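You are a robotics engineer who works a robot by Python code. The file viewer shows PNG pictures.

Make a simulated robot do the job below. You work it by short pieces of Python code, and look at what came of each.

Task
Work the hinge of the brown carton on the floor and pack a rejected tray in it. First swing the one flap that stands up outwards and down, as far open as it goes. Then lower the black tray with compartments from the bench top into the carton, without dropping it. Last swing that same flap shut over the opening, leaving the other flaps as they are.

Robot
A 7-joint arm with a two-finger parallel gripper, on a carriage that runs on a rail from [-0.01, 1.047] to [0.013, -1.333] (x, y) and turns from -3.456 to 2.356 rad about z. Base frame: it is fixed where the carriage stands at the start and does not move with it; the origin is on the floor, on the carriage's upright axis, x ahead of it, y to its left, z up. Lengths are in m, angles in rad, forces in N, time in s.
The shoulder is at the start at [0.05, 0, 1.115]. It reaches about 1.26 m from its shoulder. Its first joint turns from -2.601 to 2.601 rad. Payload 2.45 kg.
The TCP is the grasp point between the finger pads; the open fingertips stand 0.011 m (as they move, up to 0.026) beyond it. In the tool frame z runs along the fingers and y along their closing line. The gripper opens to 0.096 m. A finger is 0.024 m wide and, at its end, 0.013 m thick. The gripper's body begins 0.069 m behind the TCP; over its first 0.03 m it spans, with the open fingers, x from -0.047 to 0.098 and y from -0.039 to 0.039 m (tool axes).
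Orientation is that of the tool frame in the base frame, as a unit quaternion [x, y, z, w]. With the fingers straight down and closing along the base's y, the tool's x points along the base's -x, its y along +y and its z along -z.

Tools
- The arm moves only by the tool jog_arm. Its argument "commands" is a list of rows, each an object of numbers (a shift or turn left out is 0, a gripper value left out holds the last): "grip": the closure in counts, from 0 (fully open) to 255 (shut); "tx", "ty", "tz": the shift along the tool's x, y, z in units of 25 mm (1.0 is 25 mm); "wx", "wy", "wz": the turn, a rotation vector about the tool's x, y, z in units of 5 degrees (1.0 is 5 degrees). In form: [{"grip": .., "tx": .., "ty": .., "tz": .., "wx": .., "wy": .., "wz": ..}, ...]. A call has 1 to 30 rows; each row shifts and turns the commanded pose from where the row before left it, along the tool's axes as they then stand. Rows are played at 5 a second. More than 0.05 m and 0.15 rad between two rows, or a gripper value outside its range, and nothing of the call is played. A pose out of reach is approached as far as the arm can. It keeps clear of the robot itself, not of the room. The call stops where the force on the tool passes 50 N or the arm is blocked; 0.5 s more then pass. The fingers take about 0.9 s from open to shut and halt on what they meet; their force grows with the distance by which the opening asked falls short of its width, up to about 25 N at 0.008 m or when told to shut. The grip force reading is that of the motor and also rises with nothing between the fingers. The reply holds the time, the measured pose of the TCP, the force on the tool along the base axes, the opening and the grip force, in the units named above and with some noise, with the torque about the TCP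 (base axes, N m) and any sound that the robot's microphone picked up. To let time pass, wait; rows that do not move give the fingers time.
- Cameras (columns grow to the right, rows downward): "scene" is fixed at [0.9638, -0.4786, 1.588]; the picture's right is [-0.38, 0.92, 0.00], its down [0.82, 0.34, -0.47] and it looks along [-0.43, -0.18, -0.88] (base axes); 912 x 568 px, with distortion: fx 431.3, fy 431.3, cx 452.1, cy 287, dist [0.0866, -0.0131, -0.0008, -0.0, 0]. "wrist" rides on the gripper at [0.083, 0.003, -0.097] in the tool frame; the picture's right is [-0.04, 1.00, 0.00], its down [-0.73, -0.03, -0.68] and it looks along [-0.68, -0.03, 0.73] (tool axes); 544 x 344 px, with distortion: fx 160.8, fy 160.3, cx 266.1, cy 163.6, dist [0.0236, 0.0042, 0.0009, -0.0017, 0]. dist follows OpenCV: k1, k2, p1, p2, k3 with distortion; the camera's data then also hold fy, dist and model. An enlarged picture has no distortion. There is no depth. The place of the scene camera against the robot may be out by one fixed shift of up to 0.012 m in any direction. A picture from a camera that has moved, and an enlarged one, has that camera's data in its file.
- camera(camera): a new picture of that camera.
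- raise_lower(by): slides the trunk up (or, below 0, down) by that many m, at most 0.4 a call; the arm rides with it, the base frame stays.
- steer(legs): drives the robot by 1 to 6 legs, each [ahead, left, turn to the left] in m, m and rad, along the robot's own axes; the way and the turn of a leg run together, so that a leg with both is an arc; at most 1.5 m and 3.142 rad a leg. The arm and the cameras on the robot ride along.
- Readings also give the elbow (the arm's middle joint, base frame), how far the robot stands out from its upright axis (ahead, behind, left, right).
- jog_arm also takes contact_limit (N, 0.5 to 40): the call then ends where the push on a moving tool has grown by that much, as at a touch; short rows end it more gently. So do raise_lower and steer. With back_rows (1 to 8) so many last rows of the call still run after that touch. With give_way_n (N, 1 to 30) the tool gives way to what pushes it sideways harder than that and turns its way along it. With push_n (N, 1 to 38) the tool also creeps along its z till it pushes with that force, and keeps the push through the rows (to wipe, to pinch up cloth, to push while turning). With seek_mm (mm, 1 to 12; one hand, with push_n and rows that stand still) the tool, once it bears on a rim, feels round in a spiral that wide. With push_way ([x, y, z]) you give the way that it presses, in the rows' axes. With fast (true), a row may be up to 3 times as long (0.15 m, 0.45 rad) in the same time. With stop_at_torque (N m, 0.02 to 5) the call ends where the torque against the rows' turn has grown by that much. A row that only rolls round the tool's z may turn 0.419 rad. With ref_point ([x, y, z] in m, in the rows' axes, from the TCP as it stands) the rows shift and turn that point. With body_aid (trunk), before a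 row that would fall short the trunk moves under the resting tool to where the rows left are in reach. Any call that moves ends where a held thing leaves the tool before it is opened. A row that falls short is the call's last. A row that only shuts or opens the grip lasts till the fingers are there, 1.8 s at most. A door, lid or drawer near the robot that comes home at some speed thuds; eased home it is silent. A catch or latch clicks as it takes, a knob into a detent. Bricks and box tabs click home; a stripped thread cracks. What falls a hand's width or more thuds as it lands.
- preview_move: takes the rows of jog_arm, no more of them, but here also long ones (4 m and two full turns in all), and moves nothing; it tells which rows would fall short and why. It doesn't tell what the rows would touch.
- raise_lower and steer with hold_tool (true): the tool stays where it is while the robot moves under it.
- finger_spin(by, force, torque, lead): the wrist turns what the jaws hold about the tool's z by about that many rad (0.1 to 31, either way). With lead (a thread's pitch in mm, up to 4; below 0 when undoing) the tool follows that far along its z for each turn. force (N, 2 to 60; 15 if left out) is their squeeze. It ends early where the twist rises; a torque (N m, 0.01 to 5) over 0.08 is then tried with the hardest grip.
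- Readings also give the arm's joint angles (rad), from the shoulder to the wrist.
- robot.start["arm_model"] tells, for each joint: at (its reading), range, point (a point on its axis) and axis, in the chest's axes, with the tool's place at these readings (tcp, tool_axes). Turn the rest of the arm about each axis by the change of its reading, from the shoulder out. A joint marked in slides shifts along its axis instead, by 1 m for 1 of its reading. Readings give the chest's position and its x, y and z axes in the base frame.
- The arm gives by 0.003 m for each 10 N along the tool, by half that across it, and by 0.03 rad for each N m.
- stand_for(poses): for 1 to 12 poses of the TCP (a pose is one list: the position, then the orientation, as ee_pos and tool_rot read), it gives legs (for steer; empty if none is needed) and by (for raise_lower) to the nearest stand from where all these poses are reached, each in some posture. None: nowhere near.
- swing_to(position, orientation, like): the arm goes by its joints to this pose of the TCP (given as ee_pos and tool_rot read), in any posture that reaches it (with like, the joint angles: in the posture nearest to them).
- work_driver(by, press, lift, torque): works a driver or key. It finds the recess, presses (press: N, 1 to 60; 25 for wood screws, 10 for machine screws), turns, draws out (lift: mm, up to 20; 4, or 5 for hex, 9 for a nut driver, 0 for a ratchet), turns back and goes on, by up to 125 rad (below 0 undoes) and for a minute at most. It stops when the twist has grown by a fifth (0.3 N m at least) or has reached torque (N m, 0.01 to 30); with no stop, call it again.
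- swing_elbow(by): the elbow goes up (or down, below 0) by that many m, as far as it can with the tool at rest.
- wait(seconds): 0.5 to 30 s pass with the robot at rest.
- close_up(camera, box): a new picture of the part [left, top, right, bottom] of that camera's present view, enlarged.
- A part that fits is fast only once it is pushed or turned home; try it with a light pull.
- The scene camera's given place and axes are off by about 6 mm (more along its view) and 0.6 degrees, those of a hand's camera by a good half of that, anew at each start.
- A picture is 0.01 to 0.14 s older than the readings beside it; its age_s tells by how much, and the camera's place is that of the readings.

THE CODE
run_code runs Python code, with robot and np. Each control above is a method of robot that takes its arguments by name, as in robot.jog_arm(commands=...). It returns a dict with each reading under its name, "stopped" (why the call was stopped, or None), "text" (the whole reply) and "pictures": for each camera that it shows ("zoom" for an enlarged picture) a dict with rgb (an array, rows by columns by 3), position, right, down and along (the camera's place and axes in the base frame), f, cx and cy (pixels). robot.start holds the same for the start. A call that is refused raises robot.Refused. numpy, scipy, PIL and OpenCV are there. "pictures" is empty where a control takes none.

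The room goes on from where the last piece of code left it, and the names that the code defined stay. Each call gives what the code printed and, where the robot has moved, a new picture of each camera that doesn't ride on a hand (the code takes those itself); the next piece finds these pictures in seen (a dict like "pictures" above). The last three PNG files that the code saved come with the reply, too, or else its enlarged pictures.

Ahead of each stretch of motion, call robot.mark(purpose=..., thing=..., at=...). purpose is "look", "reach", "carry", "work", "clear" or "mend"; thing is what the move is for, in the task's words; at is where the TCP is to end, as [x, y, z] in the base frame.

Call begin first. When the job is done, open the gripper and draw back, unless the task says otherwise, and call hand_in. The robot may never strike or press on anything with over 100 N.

Request:
begin()

```text
The code runs in /workdir/runs/start0.
t: 0.0
ee_pos: [0.0895, -0.5699, 0.9943]
tool_rot: [0.0, 1.0, 0.0, 0.0]
ft_force: [0.7, -0.2, -0.2]
moment: [0.03, 0.02, -0.02]
finger_gap: 0.0959
gripper_force: 0.0
joint angles: [1.503, 1.737, 0.059, 0.059, 0.0, -1.737, -1.503]
elbow: [0.0842, -0.4727, 1.194]
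trunk travel left (down, up): [-0.62, 0.09]
robot x, y, heading: [0.0038, -0.0014, -0.0]
stands out: [0.219, 0.219, 1.258, 1.544]
chest position: [0.0002, 0.0017, 1.1159]
chest axes: [[1.0, 0.0, 0.0], [0.0, 1.0, 0.0], [0.0, 0.0, 1.0]]
at 0 s; pictures: scene
```

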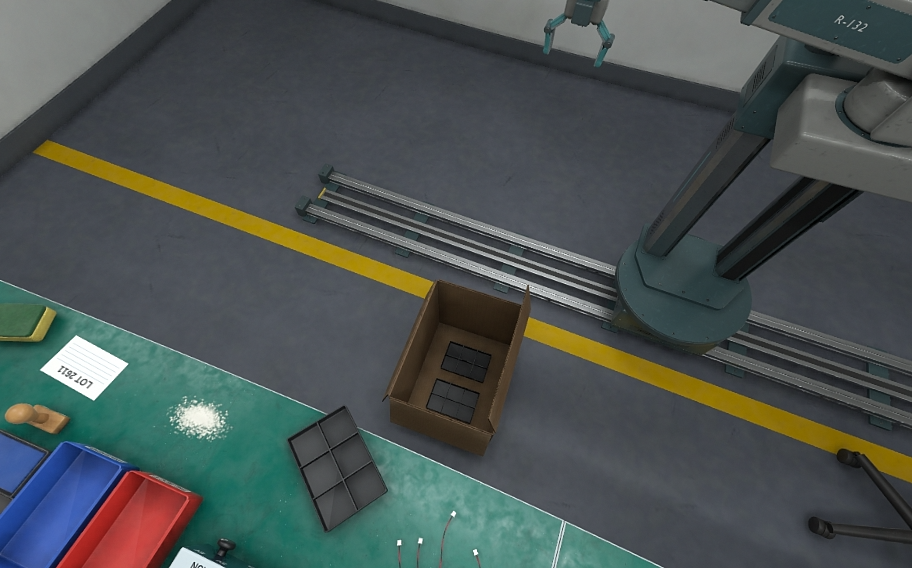

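```python
from PIL import Image
s=robot.start
print({k:v for k,v in s.items() if k not in('pictures',)})
for k,p in s['pictures'].items():
    print(k,{a:b for a,b in p.items() if a!='rgb'})
z1=robot.close_up(camera='scene',box=[350,260,570,470])
z2=robot.close_up(camera='scene',box=[260,390,420,545])
w=robot.camera(camera='wrist')
for z in (z1,z2,w):
    for k,p in z['pictures'].items():
        print(k,p['rgb'].shape,{a:b for a,b in p.items() if a!='rgb'})
Image.fromarray(z1['pictures']['zoom']['rgb']).save('a.png')
Image.fromarray(z2['pictures']['zoom']['rgb']).save('b.png')
Image.fromarray(w['pictures']['wrist']['rgb']).resize((1088,688)).save('c.png')
```

```text
{'stopped': None, 'text': 't: 0.0\nee_pos: [0.0895, -0.5699, 0.9943]\ntool_rot: [0.0, 1.0, 0.0, 0.0]\nft_force: [0.7, -0.2, -0.2]\nmoment: [0.03, 0.02, -0.02]\nfinger_gap: 0.0959\ngripper_force: 0.0\njoint angles: [1.503, 1.737, 0.059, 0.059, 0.0, -1.737, -1.503]\nelbow: [0.0842, -0.4727, 1.194]\ntrunk travel left (down, up): [-0.62, 0.09]\nrobot x, y, heading: [0.0038, -0.0014, -0.0]\nstands out: [0.219, 0.219, 1.258, 1.544]\nchest position: [0.0002, 0.0017, 1.1159]\nchest axes: [[1.0, 0.0, 0.0], [0.0, 1.0, 0.0], [0.0, 0.0, 1.0]]', 't': 0.0, 'ee_pos': [0.0895, -0.5699, 0.9943], 'tool_rot': [0.0, 1.0, 0.0, 0.0], 'ft_force': [0.7, -0.2, -0.2], 'moment': [0.03, 0.02, -0.02], 'finger_gap': 0.0959, 'gripper_force': 0.0, 'joint angles': [1.503, 1.737, 0.059, 0.059, 0.0, -1.737, -1.503], 'elbow': [0.0842, -0.4727, 1.194], 'trunk travel left (down, up)': [-0.62, 0.09], 'robot x, y, heading': [0.0038, -0.0014, -0.0], 'stands out': [0.219, 0.219, 1.258, 1.544], 'chest position': [0.0002, 0.0017, 1.1159], 'chest axes': [[1.0, 0.0, 0.0], [0.0, 1.0, 0.0], [0.0, 0.0, 1.0]], 'arm_model': {'at': [1.50186, 1.7373, 0.05934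, 0.05934, -0.00017, -1.7373, -1.5022], 'range': [[-2.56563, 2.56563], [0.66323, 2.40855], [0.0, 0.29671], [0.0, 0.29671], [-2.86234, 2.86234], [-2.00713, 2.00713], [-3.00197, 3.00197]], 'point': [[0.05, 0.0, -0.13], [0.05, 0.0, 0.0], [0.0771, -0.3929, 0.0662], [0.0825, -0.471, 0.0793], [0.0825, -0.471, 0.0793], [0.0893, -0.5694, 0.0959], [0.0893, -0.5694, 0.0309]], 'axis': [[0.0, 0.0, -1.0], [-0.9976, -0.0688, 0.0], [0.0679, -0.9838, 0.1657], [0.0679, -0.9838, 0.1657], [0.0679, -0.9838, 0.1657], [-0.9976, -0.0688, 0.0001], [-0.0001, 0.0, -1.0]], 'slides': [False, False, True, True, False, False, False], 'tcp': [0.0893, -0.5694, -0.1207], 'tool_axes': [[-1.0, -0.0002, 0.0001], [-0.0002, 1.0, 0.0], [-0.0001, 0.0, -1.0]]}}
scene {'position': array([ 0.9638, -0.4786,  1.588 ]), 'right': array([-0.3807,  0.9247,  0.    ]), 'down': array([ 0.816 ,  0.3359, -0.4704]), 'along': array([-0.435 , -0.1791, -0.8825]), 'f': 431.3, 'cx': 452.1, 'cy': 287.0, 'fy': 431.3, 'dist': array([ 0.0866, -0.0131, -0.0008, -0.    ,  0.    ]), 'model': 'radial', 'age_s': 0.025}
wrist {'position': array([ 0.0076, -0.5664,  1.0896]), 'right': array([ 3.990e-02,  9.992e-01, -5.000e-04]), 'down': array([ 0.7333, -0.0291,  0.6793]), 'along': array([ 0.6787, -0.0275, -0.7339]), 'f': 160.8, 'cx': 266.1, 'cy': 163.6, 'fy': 160.3, 'dist': array([ 0.0236,  0.0042,  0.0009, -0.0017,  0.    ]), 'model': 'radial', 'age_s': 0.027}
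zoom (572, 912, 3) {'position': array([ 0.9638, -0.4786,  1.588 ]), 'right': array([-0.3807,  0.9247,  0.    ]), 'down': array([ 0.816 ,  0.3359, -0.4704]), 'along': array([-0.435 , -0.1791, -0.8825]), 'f': 1188.1, 'cx': 434.5, 'cy': 74.2, 'age_s': 0.025}
zoom (572, 912, 3) {'position': array([ 0.9638, -0.4786,  1.588 ]), 'right': array([-0.3807,  0.9247,  0.    ]), 'down': array([ 0.816 ,  0.3359, -0.4704]), 'along': array([-0.435 , -0.1791, -0.8825]), 'f': 1641.1, 'cx': 873.5, 'cy': -384.6, 'age_s': 0.025}
wrist (344, 544, 3) {'position': array([ 0.0076, -0.5664,  1.0896]), 'right': array([ 3.990e-02,  9.992e-01, -5.000e-04]), 'down': array([ 0.7333, -0.0291,  0.6793]), 'along': array([ 0.6787, -0.0275, -0.7339]), 'f': 160.8, 'cx': 266.1, 'cy': 163.6, 'fy': 160.3, 'dist': array([ 0.0236,  0.0042,  0.0009, -0.0017,  0.    ]), 'model': 'radial', 'age_s': 0.027}
at 0 s; pictures: a.png, b.png, c.png
```

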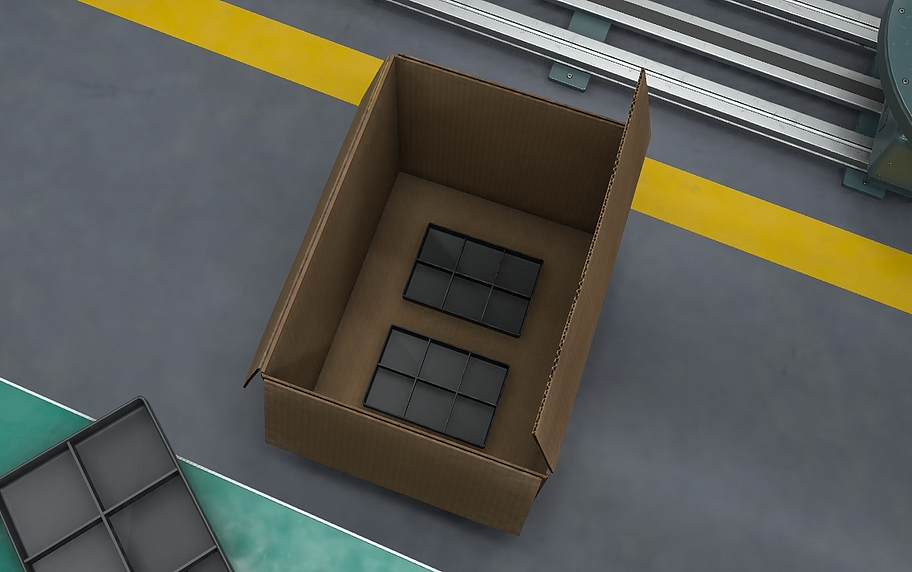

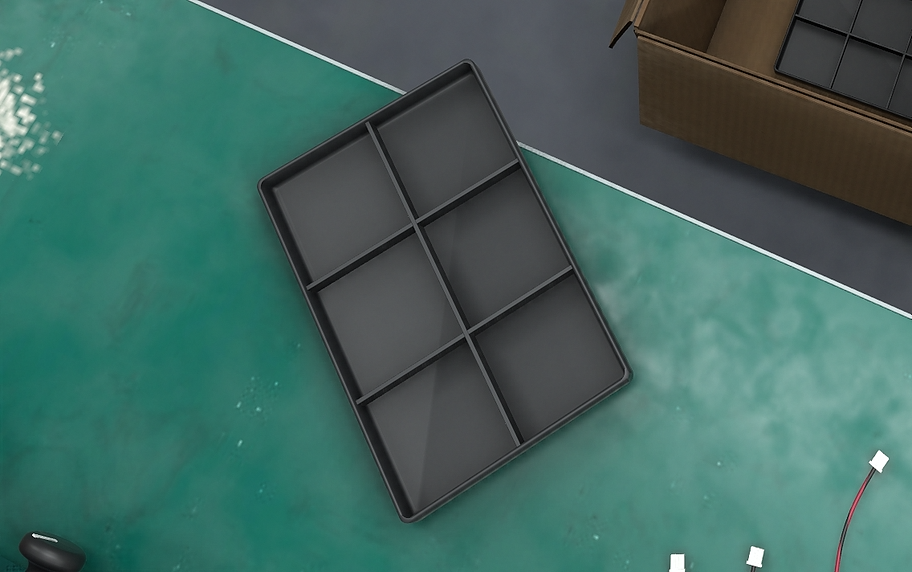

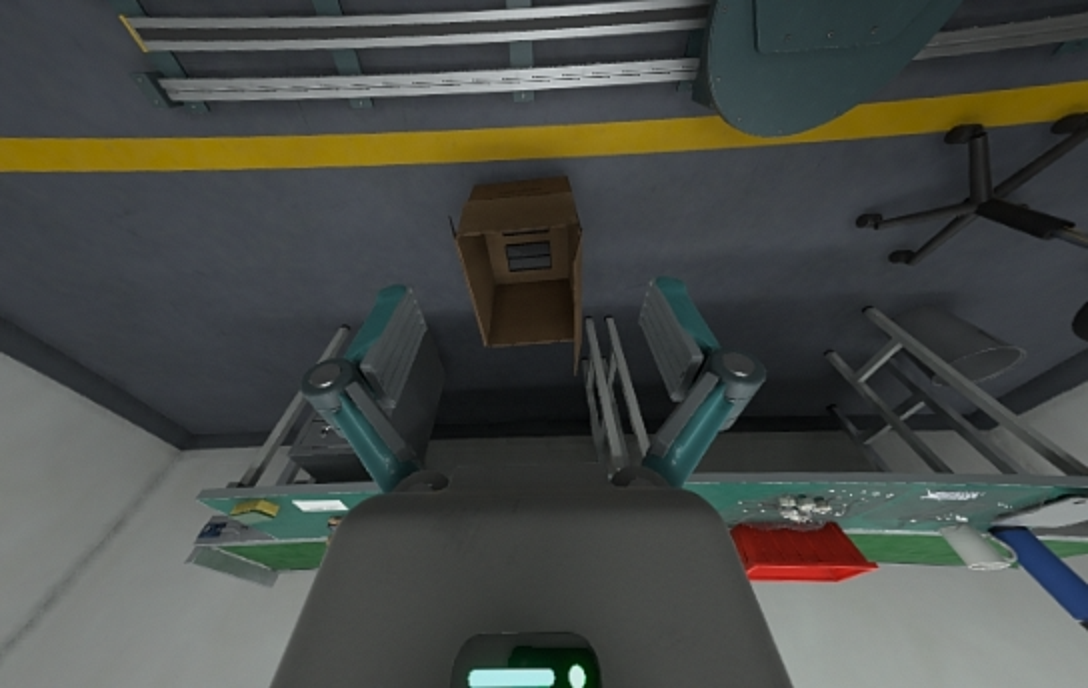

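```python
import cv2
def zoom(cam,box,name=None):
    p=robot.close_up(camera=cam,box=box)['pictures']['zoom']
    if name: Image.fromarray(p['rgb']).save(name)
    return p
def ray(p,u,v):
    if 'dist' in p:
        K=np.array([[p['f'],0,p['cx']],[0,p.get('fy',p['f']),p['cy']],[0,0,1]])
        x,y=cv2.undistortPoints(np.array([[[u,v]]],float),K,np.array(p['dist']))[0,0]
    else:
        x,y=(u-p['cx'])/p['f'],(v-p['cy'])/p['f']
    d=x*np.array(p['right'])+y*np.array(p['down'])+np.array(p['along'])
    return np.array(p['position']),d/np.linalg.norm(d)
def onz(p,u,v,z):
    o,d=ray(p,u,v); return o+d*(z-o[2])/d[2]
def tri(*obs):
    A=np.zeros((3,3));b=np.zeros(3);rs=[ray(*o) for o in obs]
    for o,d in rs:
        M=np.eye(3)-np.outer(d,d);A+=M;b+=M@o
    x=np.linalg.solve(A,b)
    return x.round(4),[round(float(np.linalg.norm(np.cross(x-o,d))),4) for o,d in rs]
def proj(p,X):
    X=np.atleast_2d(X)-np.array(p['position'])
    c=np.stack([X@np.array(p[k]) for k in('right','down','along')],1)
    if 'dist' in p:
        K=np.array([[p['f'],0,p['cx']],[0,p.get('fy',p['f']),p['cy']],[0,0,1]])
        return cv2.projectPoints(c,np.zeros(3),np.zeros(3),K,np.array(p['dist']))[0][:,0]
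    return np.stack([c[:,0]/c[:,2]*p['f']+p['cx'],c[:,1]/c[:,2]*p['f']+p['cy']],1)
Z1=z1['pictures']['zoom'];Z2=z2['pictures']['zoom'];W0=w['pictures']['wrist'];S0=s['pictures']['scene']
WZ=zoom('wrist',[205,80,315,195],'a.png')
WZ2=zoom('wrist',[80,200,260,310],'b.png')
WZ3=zoom('wrist',[260,140,460,310],'c.png')
print(WZ['rgb'].shape,WZ['f'])
```

```text
(346, 544, 3) 483.8
at 0 s; pictures: a.png, b.png, c.png
```

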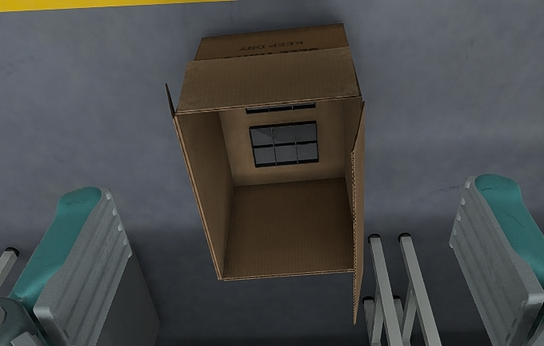

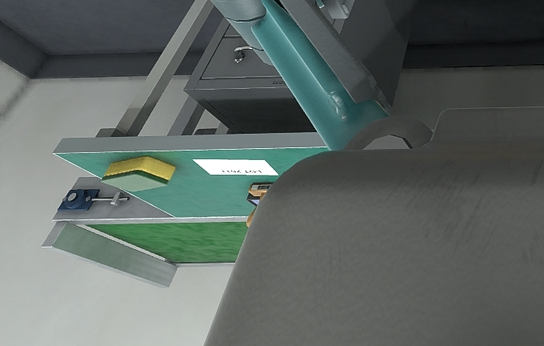

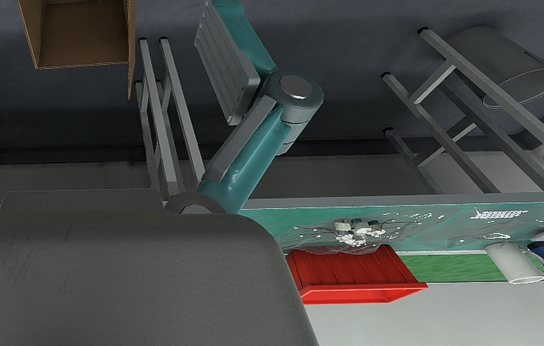

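```python
def up(p,name,k=2):
    im=Image.fromarray(p['rgb']); im.resize((im.width*k,im.height*k),Image.LANCZOS).save(name)
WA=zoom('wrist',[215,82,305,138]);up(WA,'a.png')
WB=zoom('wrist',[220,138,310,194]);up(WB,'b.png')
SA=zoom('scene',[405,265,555,359],'c.png')
print(WA['f'],WB['f'],SA['f'],WA['rgb'].shape)
```

```text
974.3 973.4 2626.1 (346, 544, 3)
at 0 s; pictures: a.png, b.png, c.png
```

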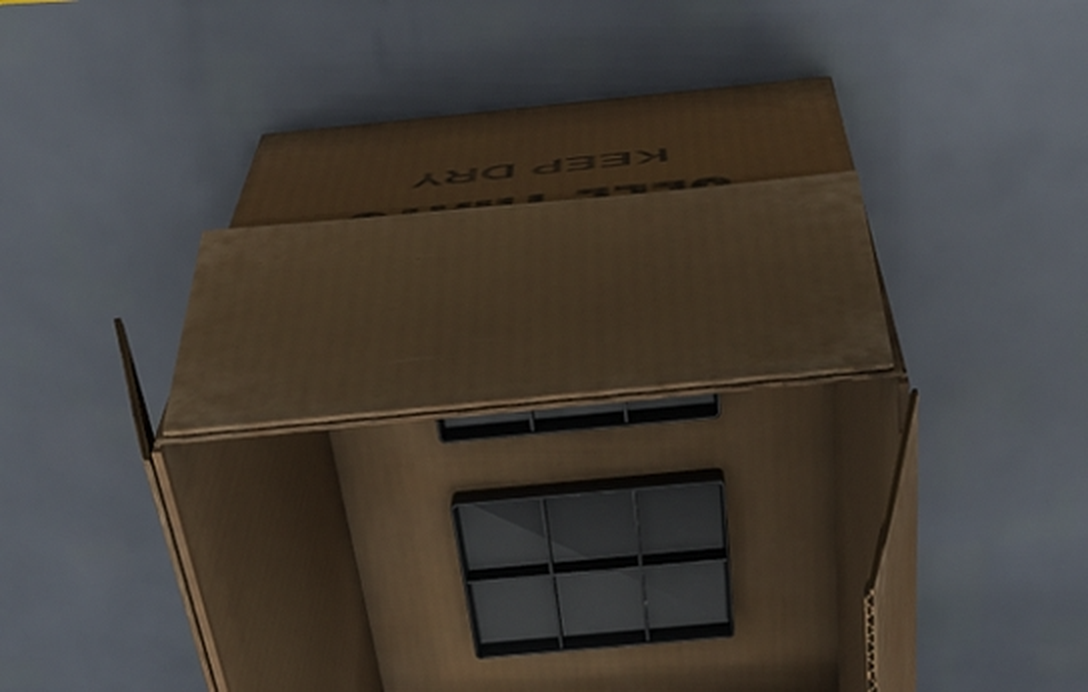

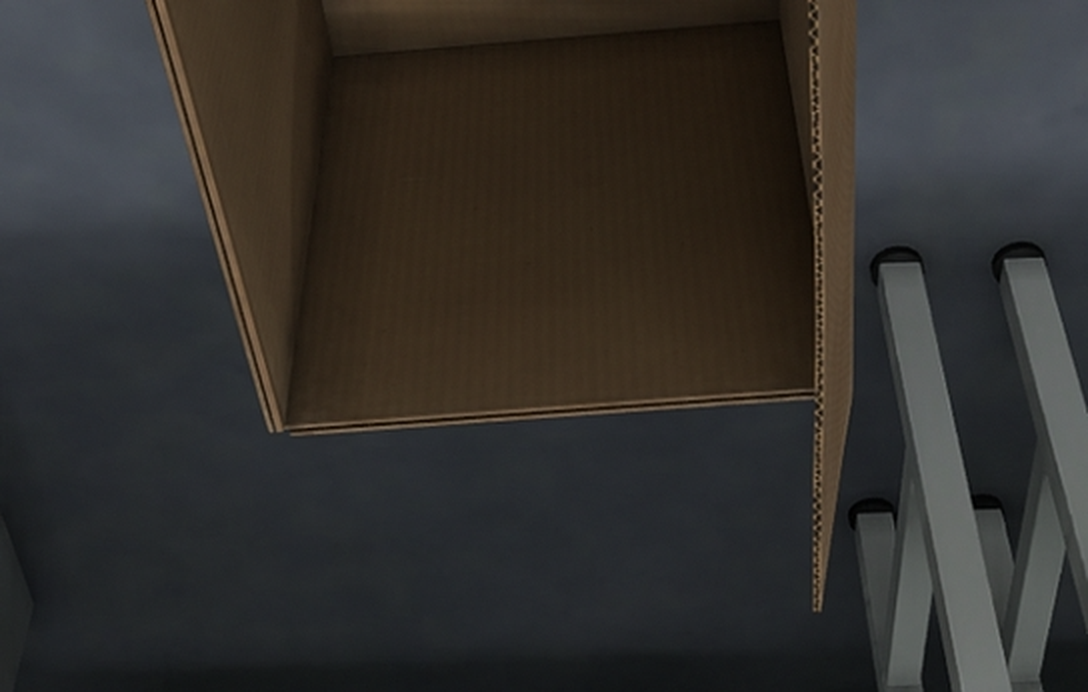

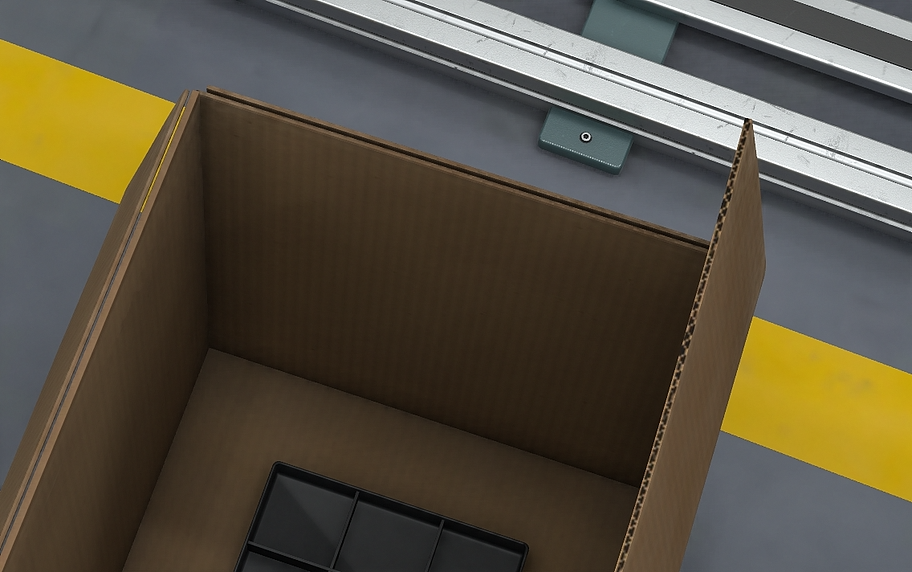

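```python
SB=zoom('scene',[370,370,520,464],'a.png')
SC=zoom('scene',[0,290,170,410],'b.png')
WC=zoom('wrist',[95,225,185,281]);up(WC,'c.png')
```

```text
at 0 s; pictures: a.png, b.png, c.png
```

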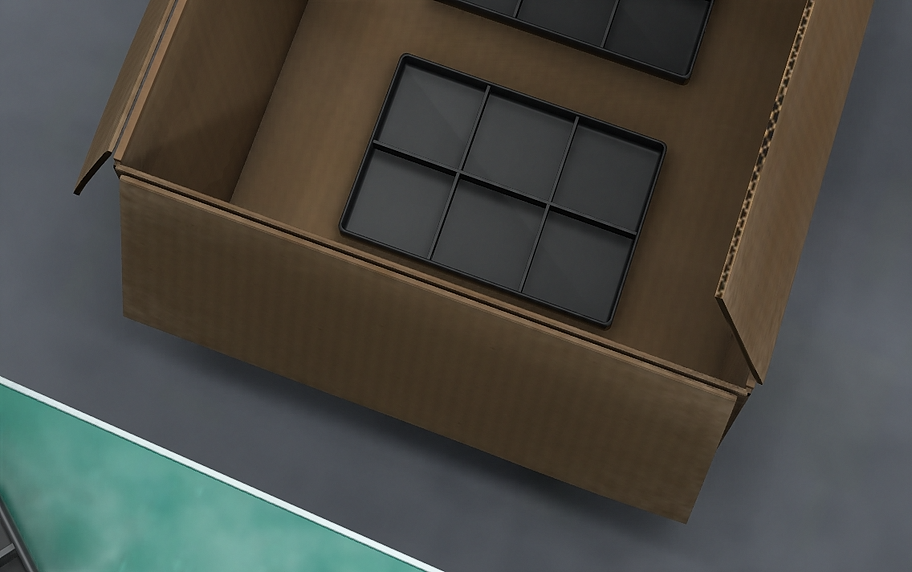

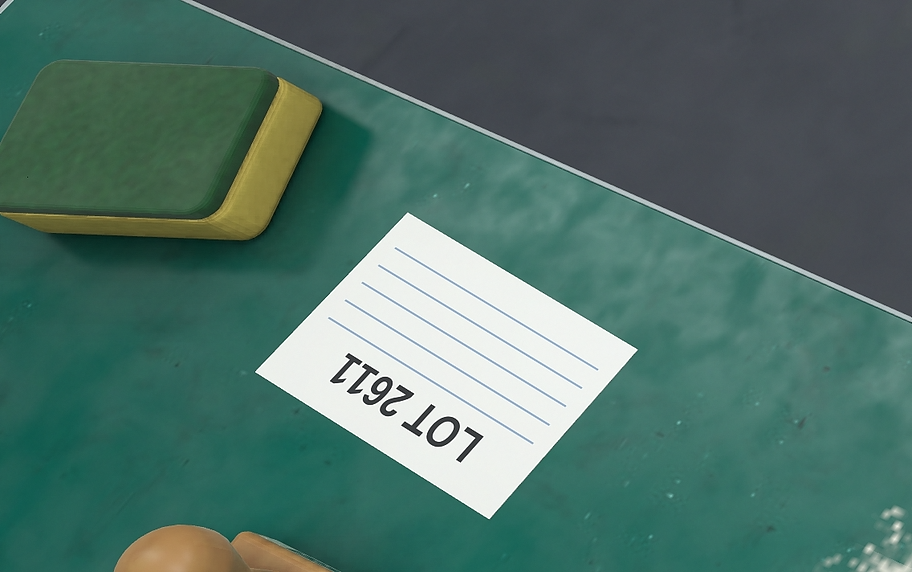

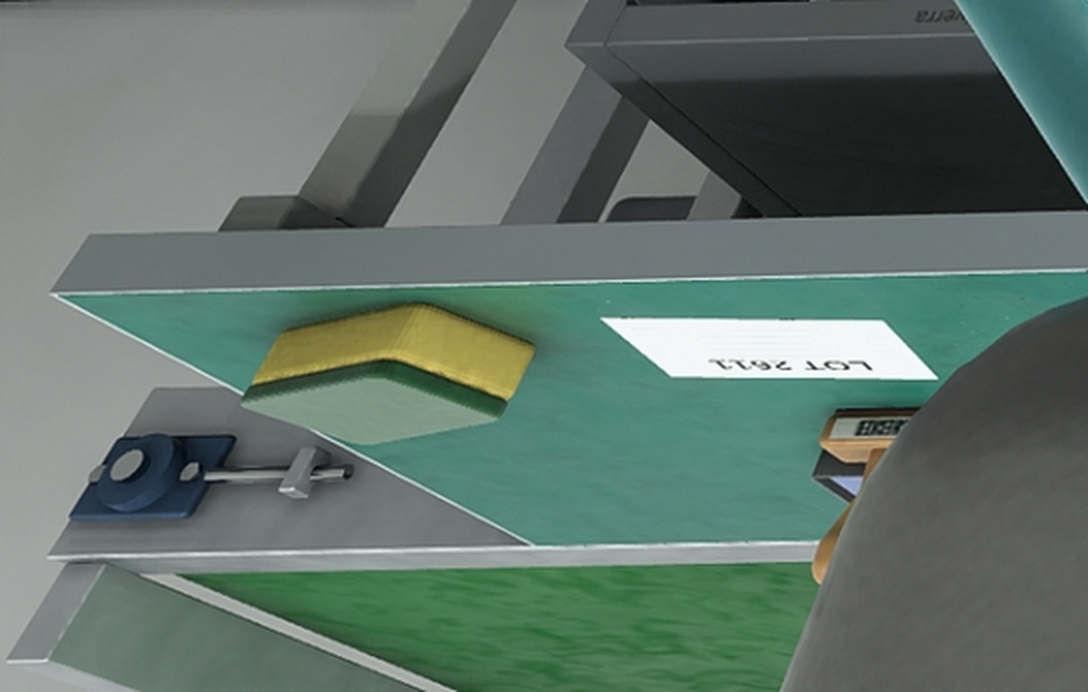

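```python
def h(p,u,v): return (p,(u-.5)/2,(v-.5)/2)
obs={
'rim -x-y':[(SA,197,92),h(WA,160,447)],
'rim +x-y':[(SB,117,163),h(WB,283,428)],
'flap tip -x':[(SA,748,120),h(WA,869,592)],
'flap tip +x':[(SB,719,297),h(WB,817,610)],
'flap base -x':[(SA,766,262),h(WA,917,390)],
'flap base +x':[(SB,763,384),h(WB,853,396)],
'tray in a':[(SB,402,54),h(WA,453,503)],
'tray in b':[(SB,667,144),h(WA,725,482)],
'tray in c':[(SB,611,327),h(WA,733,637)],
'tray in d':[(SB,339,232),h(WA,478,657)],
'label1':[(SC,408,213),h(WC,600,318)],
'label2':[(SC,637,350),h(WC,884,320)],
'label3':[(SC,490,518),h(WC,938,380)],
'label4':[(SC,256,372),h(WC,670,377)],
}
for k,o in obs.items(): print(k,tri(*o))
print('floor outer',onz(*h(WA,263,135),0),onz(*h(WA,832,77),0))
print('inner floor',onz(SA,209,348,0.004),onz(*h(WB,331,57),0.004),onz(*h(WB,780,19),0.004))
print('legs',onz(*h(WB,897,262),0),onz(*h(WB,1020,258),0))
```

```text
rim -x-y (array([ 0.3643, -0.7693,  0.3795]), [0.0079, 0.0079])
rim +x-y (array([ 0.7515, -0.7498,  0.368 ]), [0.0071, 0.0071])
flap tip -x (array([ 0.3519, -0.499 ,  0.5246]), [0.0023, 0.0023])
flap tip +x (array([ 0.7329, -0.4762,  0.5132]), [0.0027, 0.0027])
flap base -x (array([ 0.3476, -0.4684,  0.388 ]), [0.0026, 0.0026])
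flap base +x (array([ 0.731 , -0.4448,  0.3749]), [0.0032, 0.0032])
tray in a (array([ 0.5726, -0.6941,  0.0484]), [0.0079, 0.0079])
tray in b (array([ 0.5633, -0.5315,  0.0519]), [0.0057, 0.0057])
tray in c (array([ 0.6717, -0.5254,  0.0473]), [0.0045, 0.0045])
tray in d (array([ 0.6818, -0.6879,  0.0451]), [0.0066, 0.0066])
label1 (array([ 0.938 , -1.2694,  0.7597]), [0.0115, 0.0115])
label2 (array([ 0.9481, -1.1435,  0.7578]), [0.0108, 0.0108])
label3 (array([ 1.0232, -1.1499,  0.7579]), [0.0102, 0.0102])
label4 (array([ 1.0135, -1.2763,  0.7591]), [0.011, 0.011])
floor outer [ 0.37462555 -0.77310448  0.        ] [ 0.35701011 -0.46651211  0.        ]
inner floor [ 0.34954629 -0.78711929  0.004     ] [ 0.76637641 -0.75003169  0.004     ] [ 0.74764116 -0.44776478  0.004     ]
legs [ 0.96987073 -0.35229587  0.        ] [ 0.96951505 -0.26144636  0.        ]
at 0 s; pictures: none, as the robot has not moved
```

```python
SD=zoom('scene',[510,0,660,94],'a.png')
SE=zoom('scene',[280,150,550,310],'b.png')
WD=zoom('wrist',[50,0,290,110]);up(WD,'c.png')
print(SD['f'],SE['f'],WD['f'])
for c in [(470,58),(258,185),(405,523),(633,378),(417,224),(467,334)]: print(onz(Z2,*c,0.78))
```

```text
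2707.0 1471.2 383.6
[ 0.86667997 -0.73145184  0.78      ]
[ 0.95684902 -0.7948608   0.78      ]
[ 1.05216656 -0.66055461  0.78      ]
[ 0.96378276 -0.59492801  0.78      ]
[ 0.94354995 -0.71692448  0.78      ]
[ 0.97612769 -0.67239415  0.78      ]
at 0 s; pictures: a.png, b.png, c.png
```

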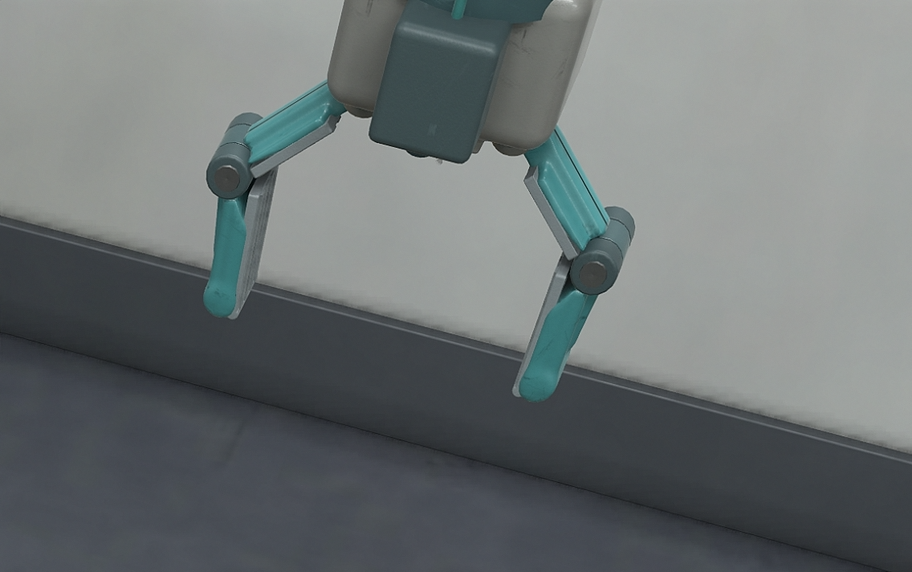

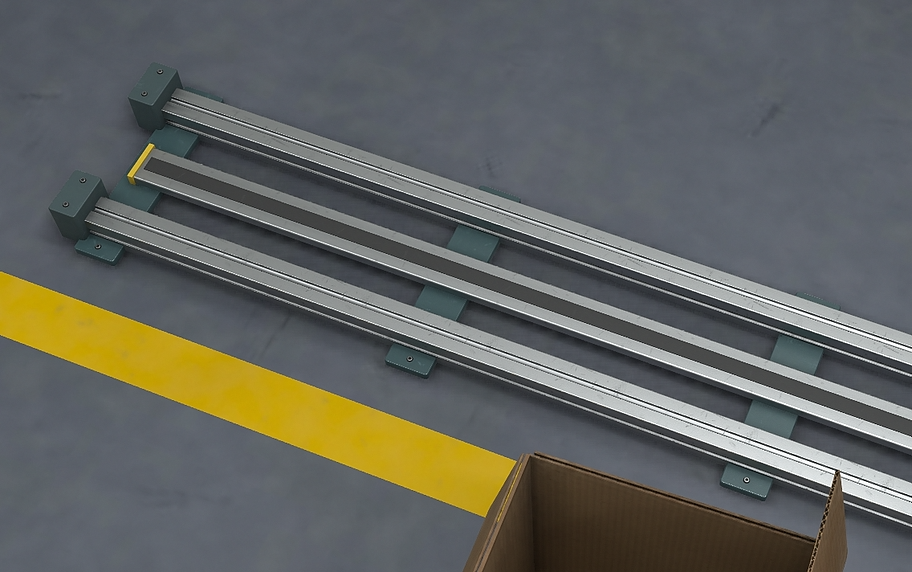

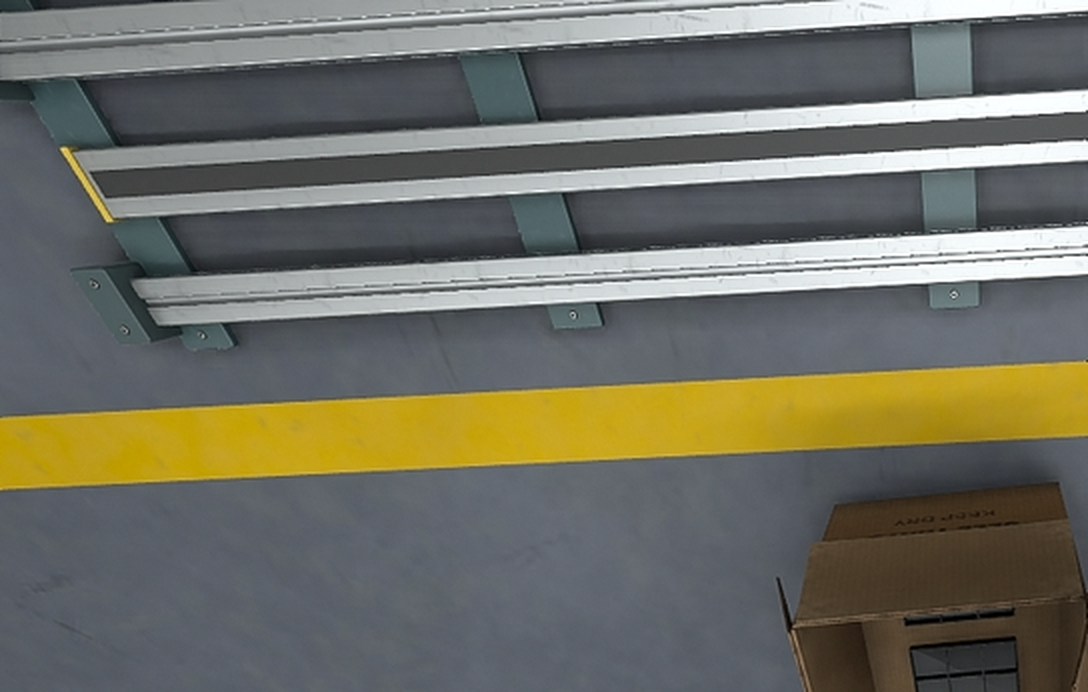

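```python
from scipy.spatial.transform import Rotation as Rot, Slerp
from scipy.optimize import least_squares
def is_scene(p): return np.allclose(p['position'],S0['position'])
def corr(p,c):
    c=c[:6] if is_scene(p) else c[6:12]
    q=dict(p);M=np.stack([p['right'],p['down'],p['along']],1)
    q['position']=np.array(p['position'])+M@c[:3]
    M=M@Rot.from_rotvec(c[3:]).as_matrix()
    q['right'],q['down'],q['along']=M.T
    return q
free={k:v for k,v in obs.items() if k.startswith(('label','tray'))}
free.update({'b1':[(SE,97.5,246),h(WD,202,336)],'b2':[(SE,410,358.5),h(WD,573,315)],'b3':[(SA,585.5,136.5),h(WD,953,295)],
 'e1':[(SE,83,180),h(WD,95,284)],'e2':[(SE,66,204),h(WD,125,330)]})
names=list(free)
def cpt(g,a,n,z):
    c,s_=np.cos(g[2]),np.sin(g[2]); return np.array([g[0]+a*c-n*s_,g[1]+a*s_+n*c,z])
def model_obs(g):
    L,Wd,H,F,th,t1,t2,t3,ins=g[3:12];L/=2;Wd/=2
    l=L-ins;w_=Wd-ins
    return [(cpt(g,-L,-Wd,H),[(SA,197,92),h(WA,160,447)]),(cpt(g,L,-Wd,H),[(SB,117,163),h(WB,283,428)]),
    (cpt(g,-L,Wd,H),[h(WA,905,378)]),(cpt(g,L,Wd,H),[(SB,750,390)]),
    (cpt(g,-l,Wd+.004+F*np.sin(th),H+F*np.cos(th)),obs['flap tip -x']),(cpt(g,l,Wd+.004+F*np.sin(th),H+F*np.cos(th)),obs['flap tip +x']),
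    (cpt(g,-L-.002,-Wd-.002,0),[h(WA,263,135)]),(cpt(g,-L-.002,Wd+.002,0),[h(WA,832,77)]),
    (cpt(g,-L+.002,-Wd+.002,g[12]),[(SA,209,348)]),(cpt(g,L-.002,-Wd+.002,g[12]),[h(WB,331,57)]),(cpt(g,L-.002,Wd-.002,g[12]),[h(WB,780,19)]),
    (cpt(g,l,-Wd-.005-F*np.sin(t1),H+F*np.cos(t1)),[(SB,77,193)]),(cpt(g,-l,-Wd-.005-F*np.sin(t1),H+F*np.cos(t1)),[h(WA,118,319)]),
    (cpt(g,-L-.006-F*np.sin(t2),-w_,H+F*np.cos(t2)),[h(WA,203,230)]),(cpt(g,-L-.006-F*np.sin(t2),w_,H+F*np.cos(t2)),[h(WA,857,171)]),
    (cpt(g,L+.006+F*np.sin(t3),-w_,H+F*np.cos(t3)),[(SB,124,318)]),(cpt(g,L+.006+F*np.sin(t3),w_,H+F*np.cos(t3)),[(SB,687,523)])]
def aerr(o,c,X):
    p=corr(o[0],c); return (proj(p,X)[0]-np.array(o[1:]))/p['f']
def res(x):
    c=x[:12];g=x[12:25];P=x[25:].reshape(-1,3);r=[]
    for k,X in zip(names,P):
        for o in free[k]: r+=list(aerr(o,c,X)/0.001)
    for X,os in model_obs(g.copy()):
        for o in os: r+=list(aerr(o,c,X)/0.0015)
    ee=np.array(s['ee_pos'])
    r+=list(aerr((SD,236,319),c,ee+[0.011,-0.048,-0.011])/0.002)+list(aerr((SD,514,395),c,ee+[0.011,0.048,-0.011])/0.002)
    d=dict(zip(names,P))
    r+=[(d['b1'][2]-d['b3'][2])/.001,(d['b2'][2]-d['b3'][2])/.001]
    r+=list(c[:3]/.008)+list(c[3:6]/.008)+list(c[6:9]/.003)+list(c[9:12]/.005)
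    return np.array(r)
x0=np.r_[np.zeros(12),[.55,-.61,.06,.39,.3,.37,.145,-.2,2.9,2.9,2.9,.004,.005],np.concatenate([tri(*free[k])[0] for k in names])]
sol=least_squares(res,x0,loss='soft_l1');x=sol.x
np.set_printoptions(precision=4,suppress=True,linewidth=150)
C=x[:12];G=x[12:25]
print(C,'\n',G,np.degrees(G[7:11]));print(dict(zip(names,x[25:].reshape(-1,3))));print(res(x).round(1))
print(np.sqrt(np.diag(np.linalg.inv(sol.jac.T@sol.jac)))[:25])
```

```text
[-0.0039  0.0058  0.0053 -0.0142  0.0062 -0.0053 -0.0006  0.0002 -0.006  -0.0019  0.0036  0.0027] 
 [ 0.5633 -0.6038  0.0579  0.3919  0.305   0.3551  0.1532 -0.213   2.8777  2.9916  2.8871  0.0039  0.0083] [-12.2017 164.8777 171.4053 165.4188]
{'tray in a': array([ 0.5889, -0.6862,  0.0194]), 'tray in b': array([ 0.5793, -0.5204,  0.0238]), 'tray in c': array([ 0.6894, -0.5144,  0.0224]), 'tray in d': array([ 0.6996, -0.6798,  0.0193]), 'label1': array([ 0.9487, -1.2677,  0.7515]), 'label2': array([ 0.9593, -1.1412,  0.751 ]), 'label3': array([ 1.0341, -1.1471,  0.7519]), 'label4': array([ 1.0241, -1.2741,  0.7516]), 'b1': array([ 0.1465, -1.4853,  0.0141]), 'b2': array([ 0.1438, -1.038 ,  0.014 ]), 'b3': array([ 0.1423, -0.5927,  0.0141]), 'e1': array([ 0.0888, -1.5255,  0.0629]), 'e2': array([ 0.1309, -1.525 ,  0.0641])}
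[ 0.8  0.3 -0.6  0.1  0.5  0.1 -0.4  0.  -0.5 -0.1  0.4 -0.  -0.2 -0.1  0.1 -0.   0.   0.  -0.   0.   0.3  0.4 -0.5  0.1  0.   0.  -0.   0.  -0.1
 -0.2  0.2 -0.1  0.   0.1 -0.  -0.  -0.1 -0.3  0.1  0.   0.   0.1 -0.  -0.   0.1  0.1 -0.   0.  -0.1 -0.1  0.1 -0.  -0.1  0.1 -0.9  0.7 -0.1 -0.2
 -0.5  0.5 -0.4  0.4 -0.3 -0.2  0.   0.4  0.3 -0.2 -0.3 -0.4 -0.1 -0.4 -0.   0.   0.3 -0.3  0.4  0.3  1.4 -0.   0.2  0.2 -0.8  0.1  0.2 -1.2  0.8
  0.9  0.1 -1.3  0.2 -0.2 -0.   0.2  0.2  0.  -0.3 -0.5  0.  -0.1 -0.5  0.7  0.7 -1.8  0.8 -0.7 -0.2  0.1 -2.  -0.4  0.7  0.5]
[0.0051 0.0041 0.0062 0.0027 0.0037 0.0047 0.0022 0.0028 0.002  0.0024 0.004  0.0039 0.0043 0.0036 0.0051 0.0026 0.0016 0.0027 0.0019 0.008  0.0095
 0.0145 0.0125 0.0008 0.0047]
at 0 s; pictures: none, as the robot has not moved
```

```python
last=s
def pose(r=None):
    r=r or last; return np.array(r['ee_pos']),Rot.from_quat(r['tool_rot'])
def mkrows(poses,grip=None,start=None):
    p,R=start or pose();rows=[]
    for i,(p2,R2) in enumerate(poses):
        t=R.inv().apply(p2-p)/0.025;wv=np.degrees((R.inv()*R2).as_rotvec())/5
        row=dict(zip(('tx','ty','tz','wx','wy','wz'),map(float,np.r_[t,wv])))
        if grip is not None:
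            g=grip[i] if hasattr(grip,'__len__') else grip
            if g is not None: row['grip']=float(g)
        rows.append(row);p,R=p2,R2
    return rows
def bez(ctrl,R1,vmax=0.042,wmax=0.13,start=None,rspan=(0,1),nmin=3):
    # eased Bezier path from the present pose through control points
    p0,R0=start or pose();P=np.array([p0]+list(ctrl));u=np.linspace(0,1,400)
    from scipy.special import comb
    n=len(P)-1;B=sum(comb(n,i)*np.outer(u**i*(1-u)**(n-i),P[i]) for i in range(n+1))
    sl=np.r_[0,np.cumsum(np.linalg.norm(np.diff(B,axis=0),axis=1))];rv=(R0.inv()*R1).as_rotvec()
    for N in range(nmin,200):
        v=np.minimum(1,np.minimum(np.arange(1,N+1)/2.5,np.arange(N,0,-1)/3.));f=np.cumsum(v)/v.sum()
        fr=np.clip((f-rspan[0])/(rspan[1]-rspan[0]),0,1)
        if np.diff(np.r_[0,f]).max()*sl[-1]<=vmax and np.diff(np.r_[0,fr]).max()*np.linalg.norm(rv)<=wmax: break
    return [(np.array([np.interp(a*sl[-1],sl,B[:,k]) for k in range(3)]),R0*Rot.from_rotvec(rv*b)) for a,b in zip(f,fr)]
def brief(r):
    print(r['text'])
def jog(poses,grip=None,**kw):
    global last
    last=robot.jog_arm(commands=mkrows(poses,grip),**kw);brief(last);return last
def frames(G):
    ea=np.array([np.cos(G[2]),np.sin(G[2]),0]);en=np.array([-ea[1],ea[0],0]);return ea,en,np.array([0,0,1.])
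ea,en,ez=frames(G)
Rdown=Rot.from_rotvec([0,0,G[2]])*Rot.from_quat([0,1,0,0])
def open_pose(thd,r=0.122,a=0.0):
    th=np.radians(thd);H0=cpt(G,a,G[4]/2+.003,G[5]+.001)
    rr=en*np.sin(th)+ez*np.cos(th);tt=en*np.cos(th)-ez*np.sin(th)
    phi=np.radians(np.interp(thd,[30,160],[0,32]))
    R=Rot.from_rotvec(-ea*phi)*Rdown;M=R.as_matrix()
    d=0.0085+0.0065*abs(tt@M[:,1])
    return H0+r*rr-d*tt-0.019*M[:,2],R
for t in(-22,0,45,90,135,170): p,R=open_pose(t);print(t,p,R.as_matrix()[:,2])
pre=open_pose(-25)[0]+[0,0,0.095]
path=bez([pre+[-0.06,0,0.2],pre],Rdown);print(len(path),pre)
print(robot.preview_move(commands=mkrows([path[-1]]+[open_pose(t) for t in range(-25,180,20)]))['text'])
```

```text
-22 [ 0.5577 -0.5076  0.4828] [ 0.  0. -1.]
0 [ 0.5552 -0.4635  0.4971] [ 0.  0. -1.]
45 [ 0.5498 -0.3706  0.4708] [ 0.0037 -0.0643 -0.9979]
90 [ 0.547  -0.3219  0.3846] [ 0.0148 -0.2545 -0.967 ]
135 [ 0.5484 -0.3466  0.2944] [ 0.0252 -0.4352 -0.9   ]
170 [ 0.5517 -0.4042  0.2544] [ 0.0307 -0.529  -0.848 ]
18 [ 0.5581 -0.513   0.5746]
would fall short: row 9, 10, 11, 12 (row 9: the arm would meet the robot's body; short by 0.032 m and 0.07 rad; the last pose is in reach with the trunk moved by -0.15 m; with body_aid the robot looks for a place from which the rows are in reach)
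at 0 s; pictures: scene
```

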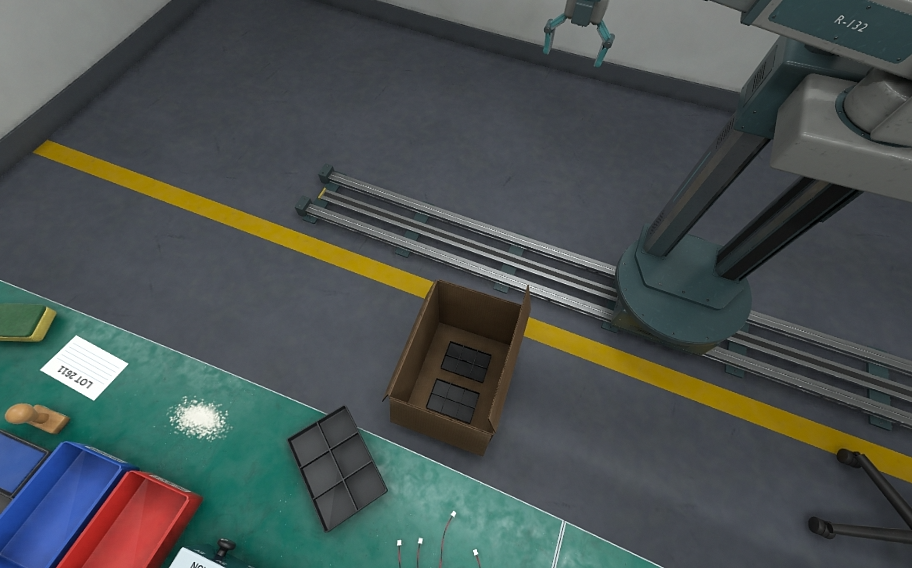

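```python
sh=np.array(s['chest position'])+[0.05,0,0]
for az in (0,-20,-35,-50,-70,-88):
    out=[]
    for el in (38,41,43,45,47,49,51):
        a_,e_=np.radians([az,el]);wc=sh+0.9*np.array([np.cos(a_)*np.cos(e_),np.sin(a_)*np.cos(e_),-np.sin(e_)])
        mid=wc.copy();mid[2]=0.8
        t=robot.preview_move(commands=mkrows([(mid,Rdown),(wc-[0,0,0.2166],Rdown)]))['text']
        out.append((el,t[:110] if 'would fall short' in t else 'ok'))
    print(az,out)
```

```text
0 [(38, 'would fall short: row 1 (row 1: joint 3, 4 at its end (1 is at the shoulder); short by 0.641 m and 0.035 rad; '), (41, 'would fall short: row 1 (row 1: joint 3, 4 at its end (1 is at the shoulder); short by 0.642 m and 0.035 rad; '), (43, 'would fall short: row 1 (row 1: joint 3, 4 at its end (1 is at the shoulder); short by 0.637 m and 0.035 rad; '), (45, 'would fall short: row 1, 2 (row 1: joint 3, 4 at its end (1 is at the shoulder); short by 0.634 m and 0.035 ra'), (47, 'would fall short: row 1, 2 (row 1: joint 3, 4 at its end (1 is at the shoulder); short by 0.627 m and 0.035 ra'), (49, 'would fall short: row 1, 2 (row 1: joint 3, 4 at its end (1 is at the shoulder); short by 0.621 m and 0.035 ra'), (51, 'would fall short: row 1, 2 (row 1: joint 3, 4 at its end (1 is at the shoulder); short by 0.614 m and 0.035 ra')]
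-20 [(38, 'ok'), (41, 'ok'), (43, 'ok'), (45, 'ok'), (47, 'ok'), (49, "would fall short: row 2 (row 2: the arm would meet the robot's body; short by 0.039 m and 0.0 rad; the last po"), (51, "would fall short: row 2 (row 2: the arm would meet the robot's body; short by 0.085 m and 0.0 rad; the last po")]
-35 [(38, 'ok'), (41, 'ok'), (43, "would fall short: row 2 (row 2: the arm would meet the robot's body; short by 0.029 m and 0.0 rad; the last po"), (45, "would fall short: row 2 (row 2: the arm would meet the robot's body; short by 0.072 m and 0.0 rad; the last po"), (47, "would fall short: row 2 (row 2: the arm would meet the robot's body; short by 0.113 m and 0.0 rad; the last po"), (49, "would fall short: row 2 (row 2: the arm would meet the robot's body; short by 0.154 m and 0.0 rad; the last po"), (51, "would fall short: row 2 (row 2: the arm would meet the robot's body; short by 0.196 m and 0.0 rad; the last po")]
-50 [(38, 'ok'), (41, "would fall short: row 2 (row 2: the arm would meet the robot's body; short by 0.048 m and 0.0 rad; the last po"), (43, "would fall short: row 2 (row 2: the arm would meet the robot's body; short by 0.088 m and 0.0 rad; the last po"), (45, "would fall short: row 2 (row 2: the arm would meet the robot's body; short by 0.127 m and 0.0 rad; the last po"), (47, "would fall short: row 2 (row 2: the arm would meet the robot's body; short by 0.167 m and 0.0 rad; the last po"), (49, "would fall short: row 2 (row 2: the arm would meet the robot's body; short by 0.205 m and 0.0 rad; the last po"), (51, "would fall short: row 2 (row 2: the arm would meet the robot's body; short by 0.245 m and 0.0 rad; the last po")]
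-70 [(38, 'ok'), (41, "would fall short: row 2 (row 2: the arm would meet the robot's body; short by 0.01 m and 0.0 rad; the last pos"), (43, "would fall short: row 2 (row 2: the arm would meet the robot's body; short by 0.051 m and 0.0 rad; the last po"), (45, "would fall short: row 2 (row 2: the arm would meet the robot's body; short by 0.092 m and 0.0 rad; the last po"), (47, "would fall short: row 2 (row 2: the arm would meet the robot's body; short by 0.133 m and 0.0 rad; the last po"), (49, "would fall short: row 2 (row 2: the arm would meet the robot's body; short by 0.175 m and 0.0 rad; the last po"), (51, "would fall short: row 2 (row 2: the arm would meet the robot's body; short by 0.217 m and 0.0 rad; the last po")]
-88 [(38, 'ok'), (41, 'ok'), (43, 'ok'), (45, "would fall short: row 2 (row 2: the arm would meet the robot's body; short by 0.004 m and 0.0 rad; the last po"), (47, "would fall short: row 2 (row 2: the arm would meet the robot's body; short by 0.047 m and 0.0 rad; the last po"), (49, "would fall short: row 2 (row 2: the arm would meet the robot's body; short by 0.092 m and 0.0 rad; the last po"), (51, "would fall short: row 2 (row 2: the arm would meet the robot's body; short by 0.137 m and 0.0 rad; the last po")]
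at 0 s; pictures: scene
```

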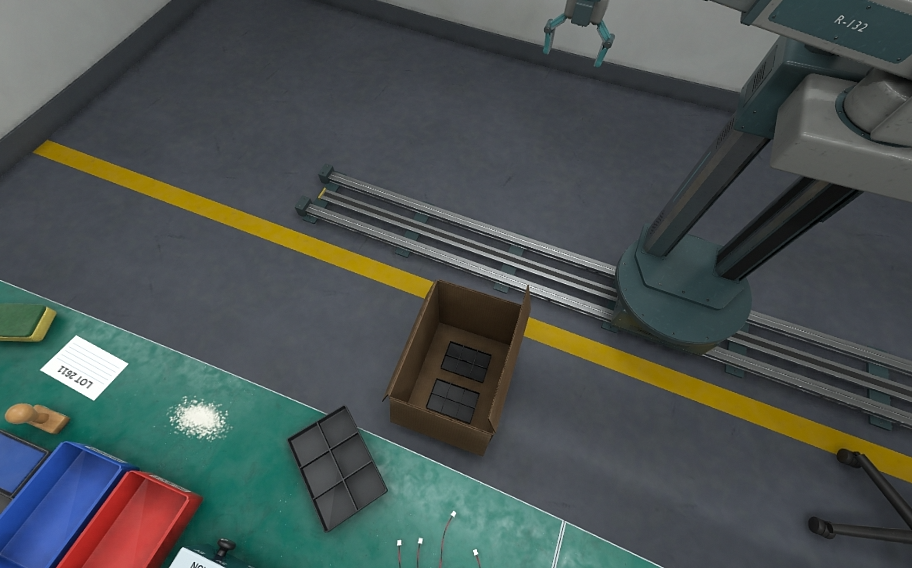

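```python
robot.mark(purpose='reach',thing='upright flap of the brown carton',at=open_pose(-25)[0].tolist())
last=robot.raise_lower(by=-0.15);brief(last)
path=bez([pre+[-0.05,0,0.16],pre],Rdown)
jog(path,grip=np.minimum(255,np.linspace(20,330,len(path))))
W1=robot.camera(camera='wrist')['pictures']['wrist'];up(W1,'a.png');L1=last
SF=zoom('scene',[370,220,620,420],'b.png')
print(robot.preview_move(commands=mkrows([open_pose(t) for t in range(-25,180,20)]))['text'])
```

```text
t: 2.5
ee_pos: [0.0886, -0.5707, 0.8455]
tool_rot: [0.0, 1.0, 0.0, 0.0]
ft_force: [0.4, 0.2, -0.5]
moment: [-0.02, 0.02, -0.03]
finger_gap: 0.0959
gripper_force: 0.2
joint angles: [1.501, 1.74, 0.059, 0.059, 0.0, -1.74, -1.503]
elbow: [0.0817, -0.4701, 1.0443]
trunk travel left (down, up): [-0.47, 0.24]
robot x, y, heading: [0.0038, -0.0014, -0.0]
stands out: [0.218, 0.218, 1.258, 1.544]
chest position: [-0.001, -0.0001, 0.9651]
chest axes: [[1.0, 0.0, 0.0], [0.0, 1.0, 0.0], [0.0, 0.0, 1.0]]
t: 6.3
ee_pos: [0.5578, -0.5105, 0.5725]
tool_rot: [-0.027, 1.0, -0.002, 0.0]
ft_force: [0.5, 0.9, -0.1]
moment: [0.04, 0.02, 0.01]
finger_gap: 0.0001
gripper_force: 19.9
joint angles: [0.787, 1.332, 0.141, 0.141, -0.002, -1.33, -0.845]
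elbow: [0.4901, -0.4425, 0.8116]
joints allow a turn about the tool's z of: [3.84, -2.094]
trunk travel left (down, up): [-0.47, 0.24]
robot x, y, heading: [0.0038, -0.0014, -0.0]
stands out: [0.611, 0.219, 1.258, 1.544]
chest position: [-0.001, -0.0001, 0.9652]
chest axes: [[1.0, 0.0, 0.0], [0.0, 1.0, 0.0], [0.0, 0.0, 1.0]]
every row is in reach
at 6 s; pictures: scene, a.png, b.png
```

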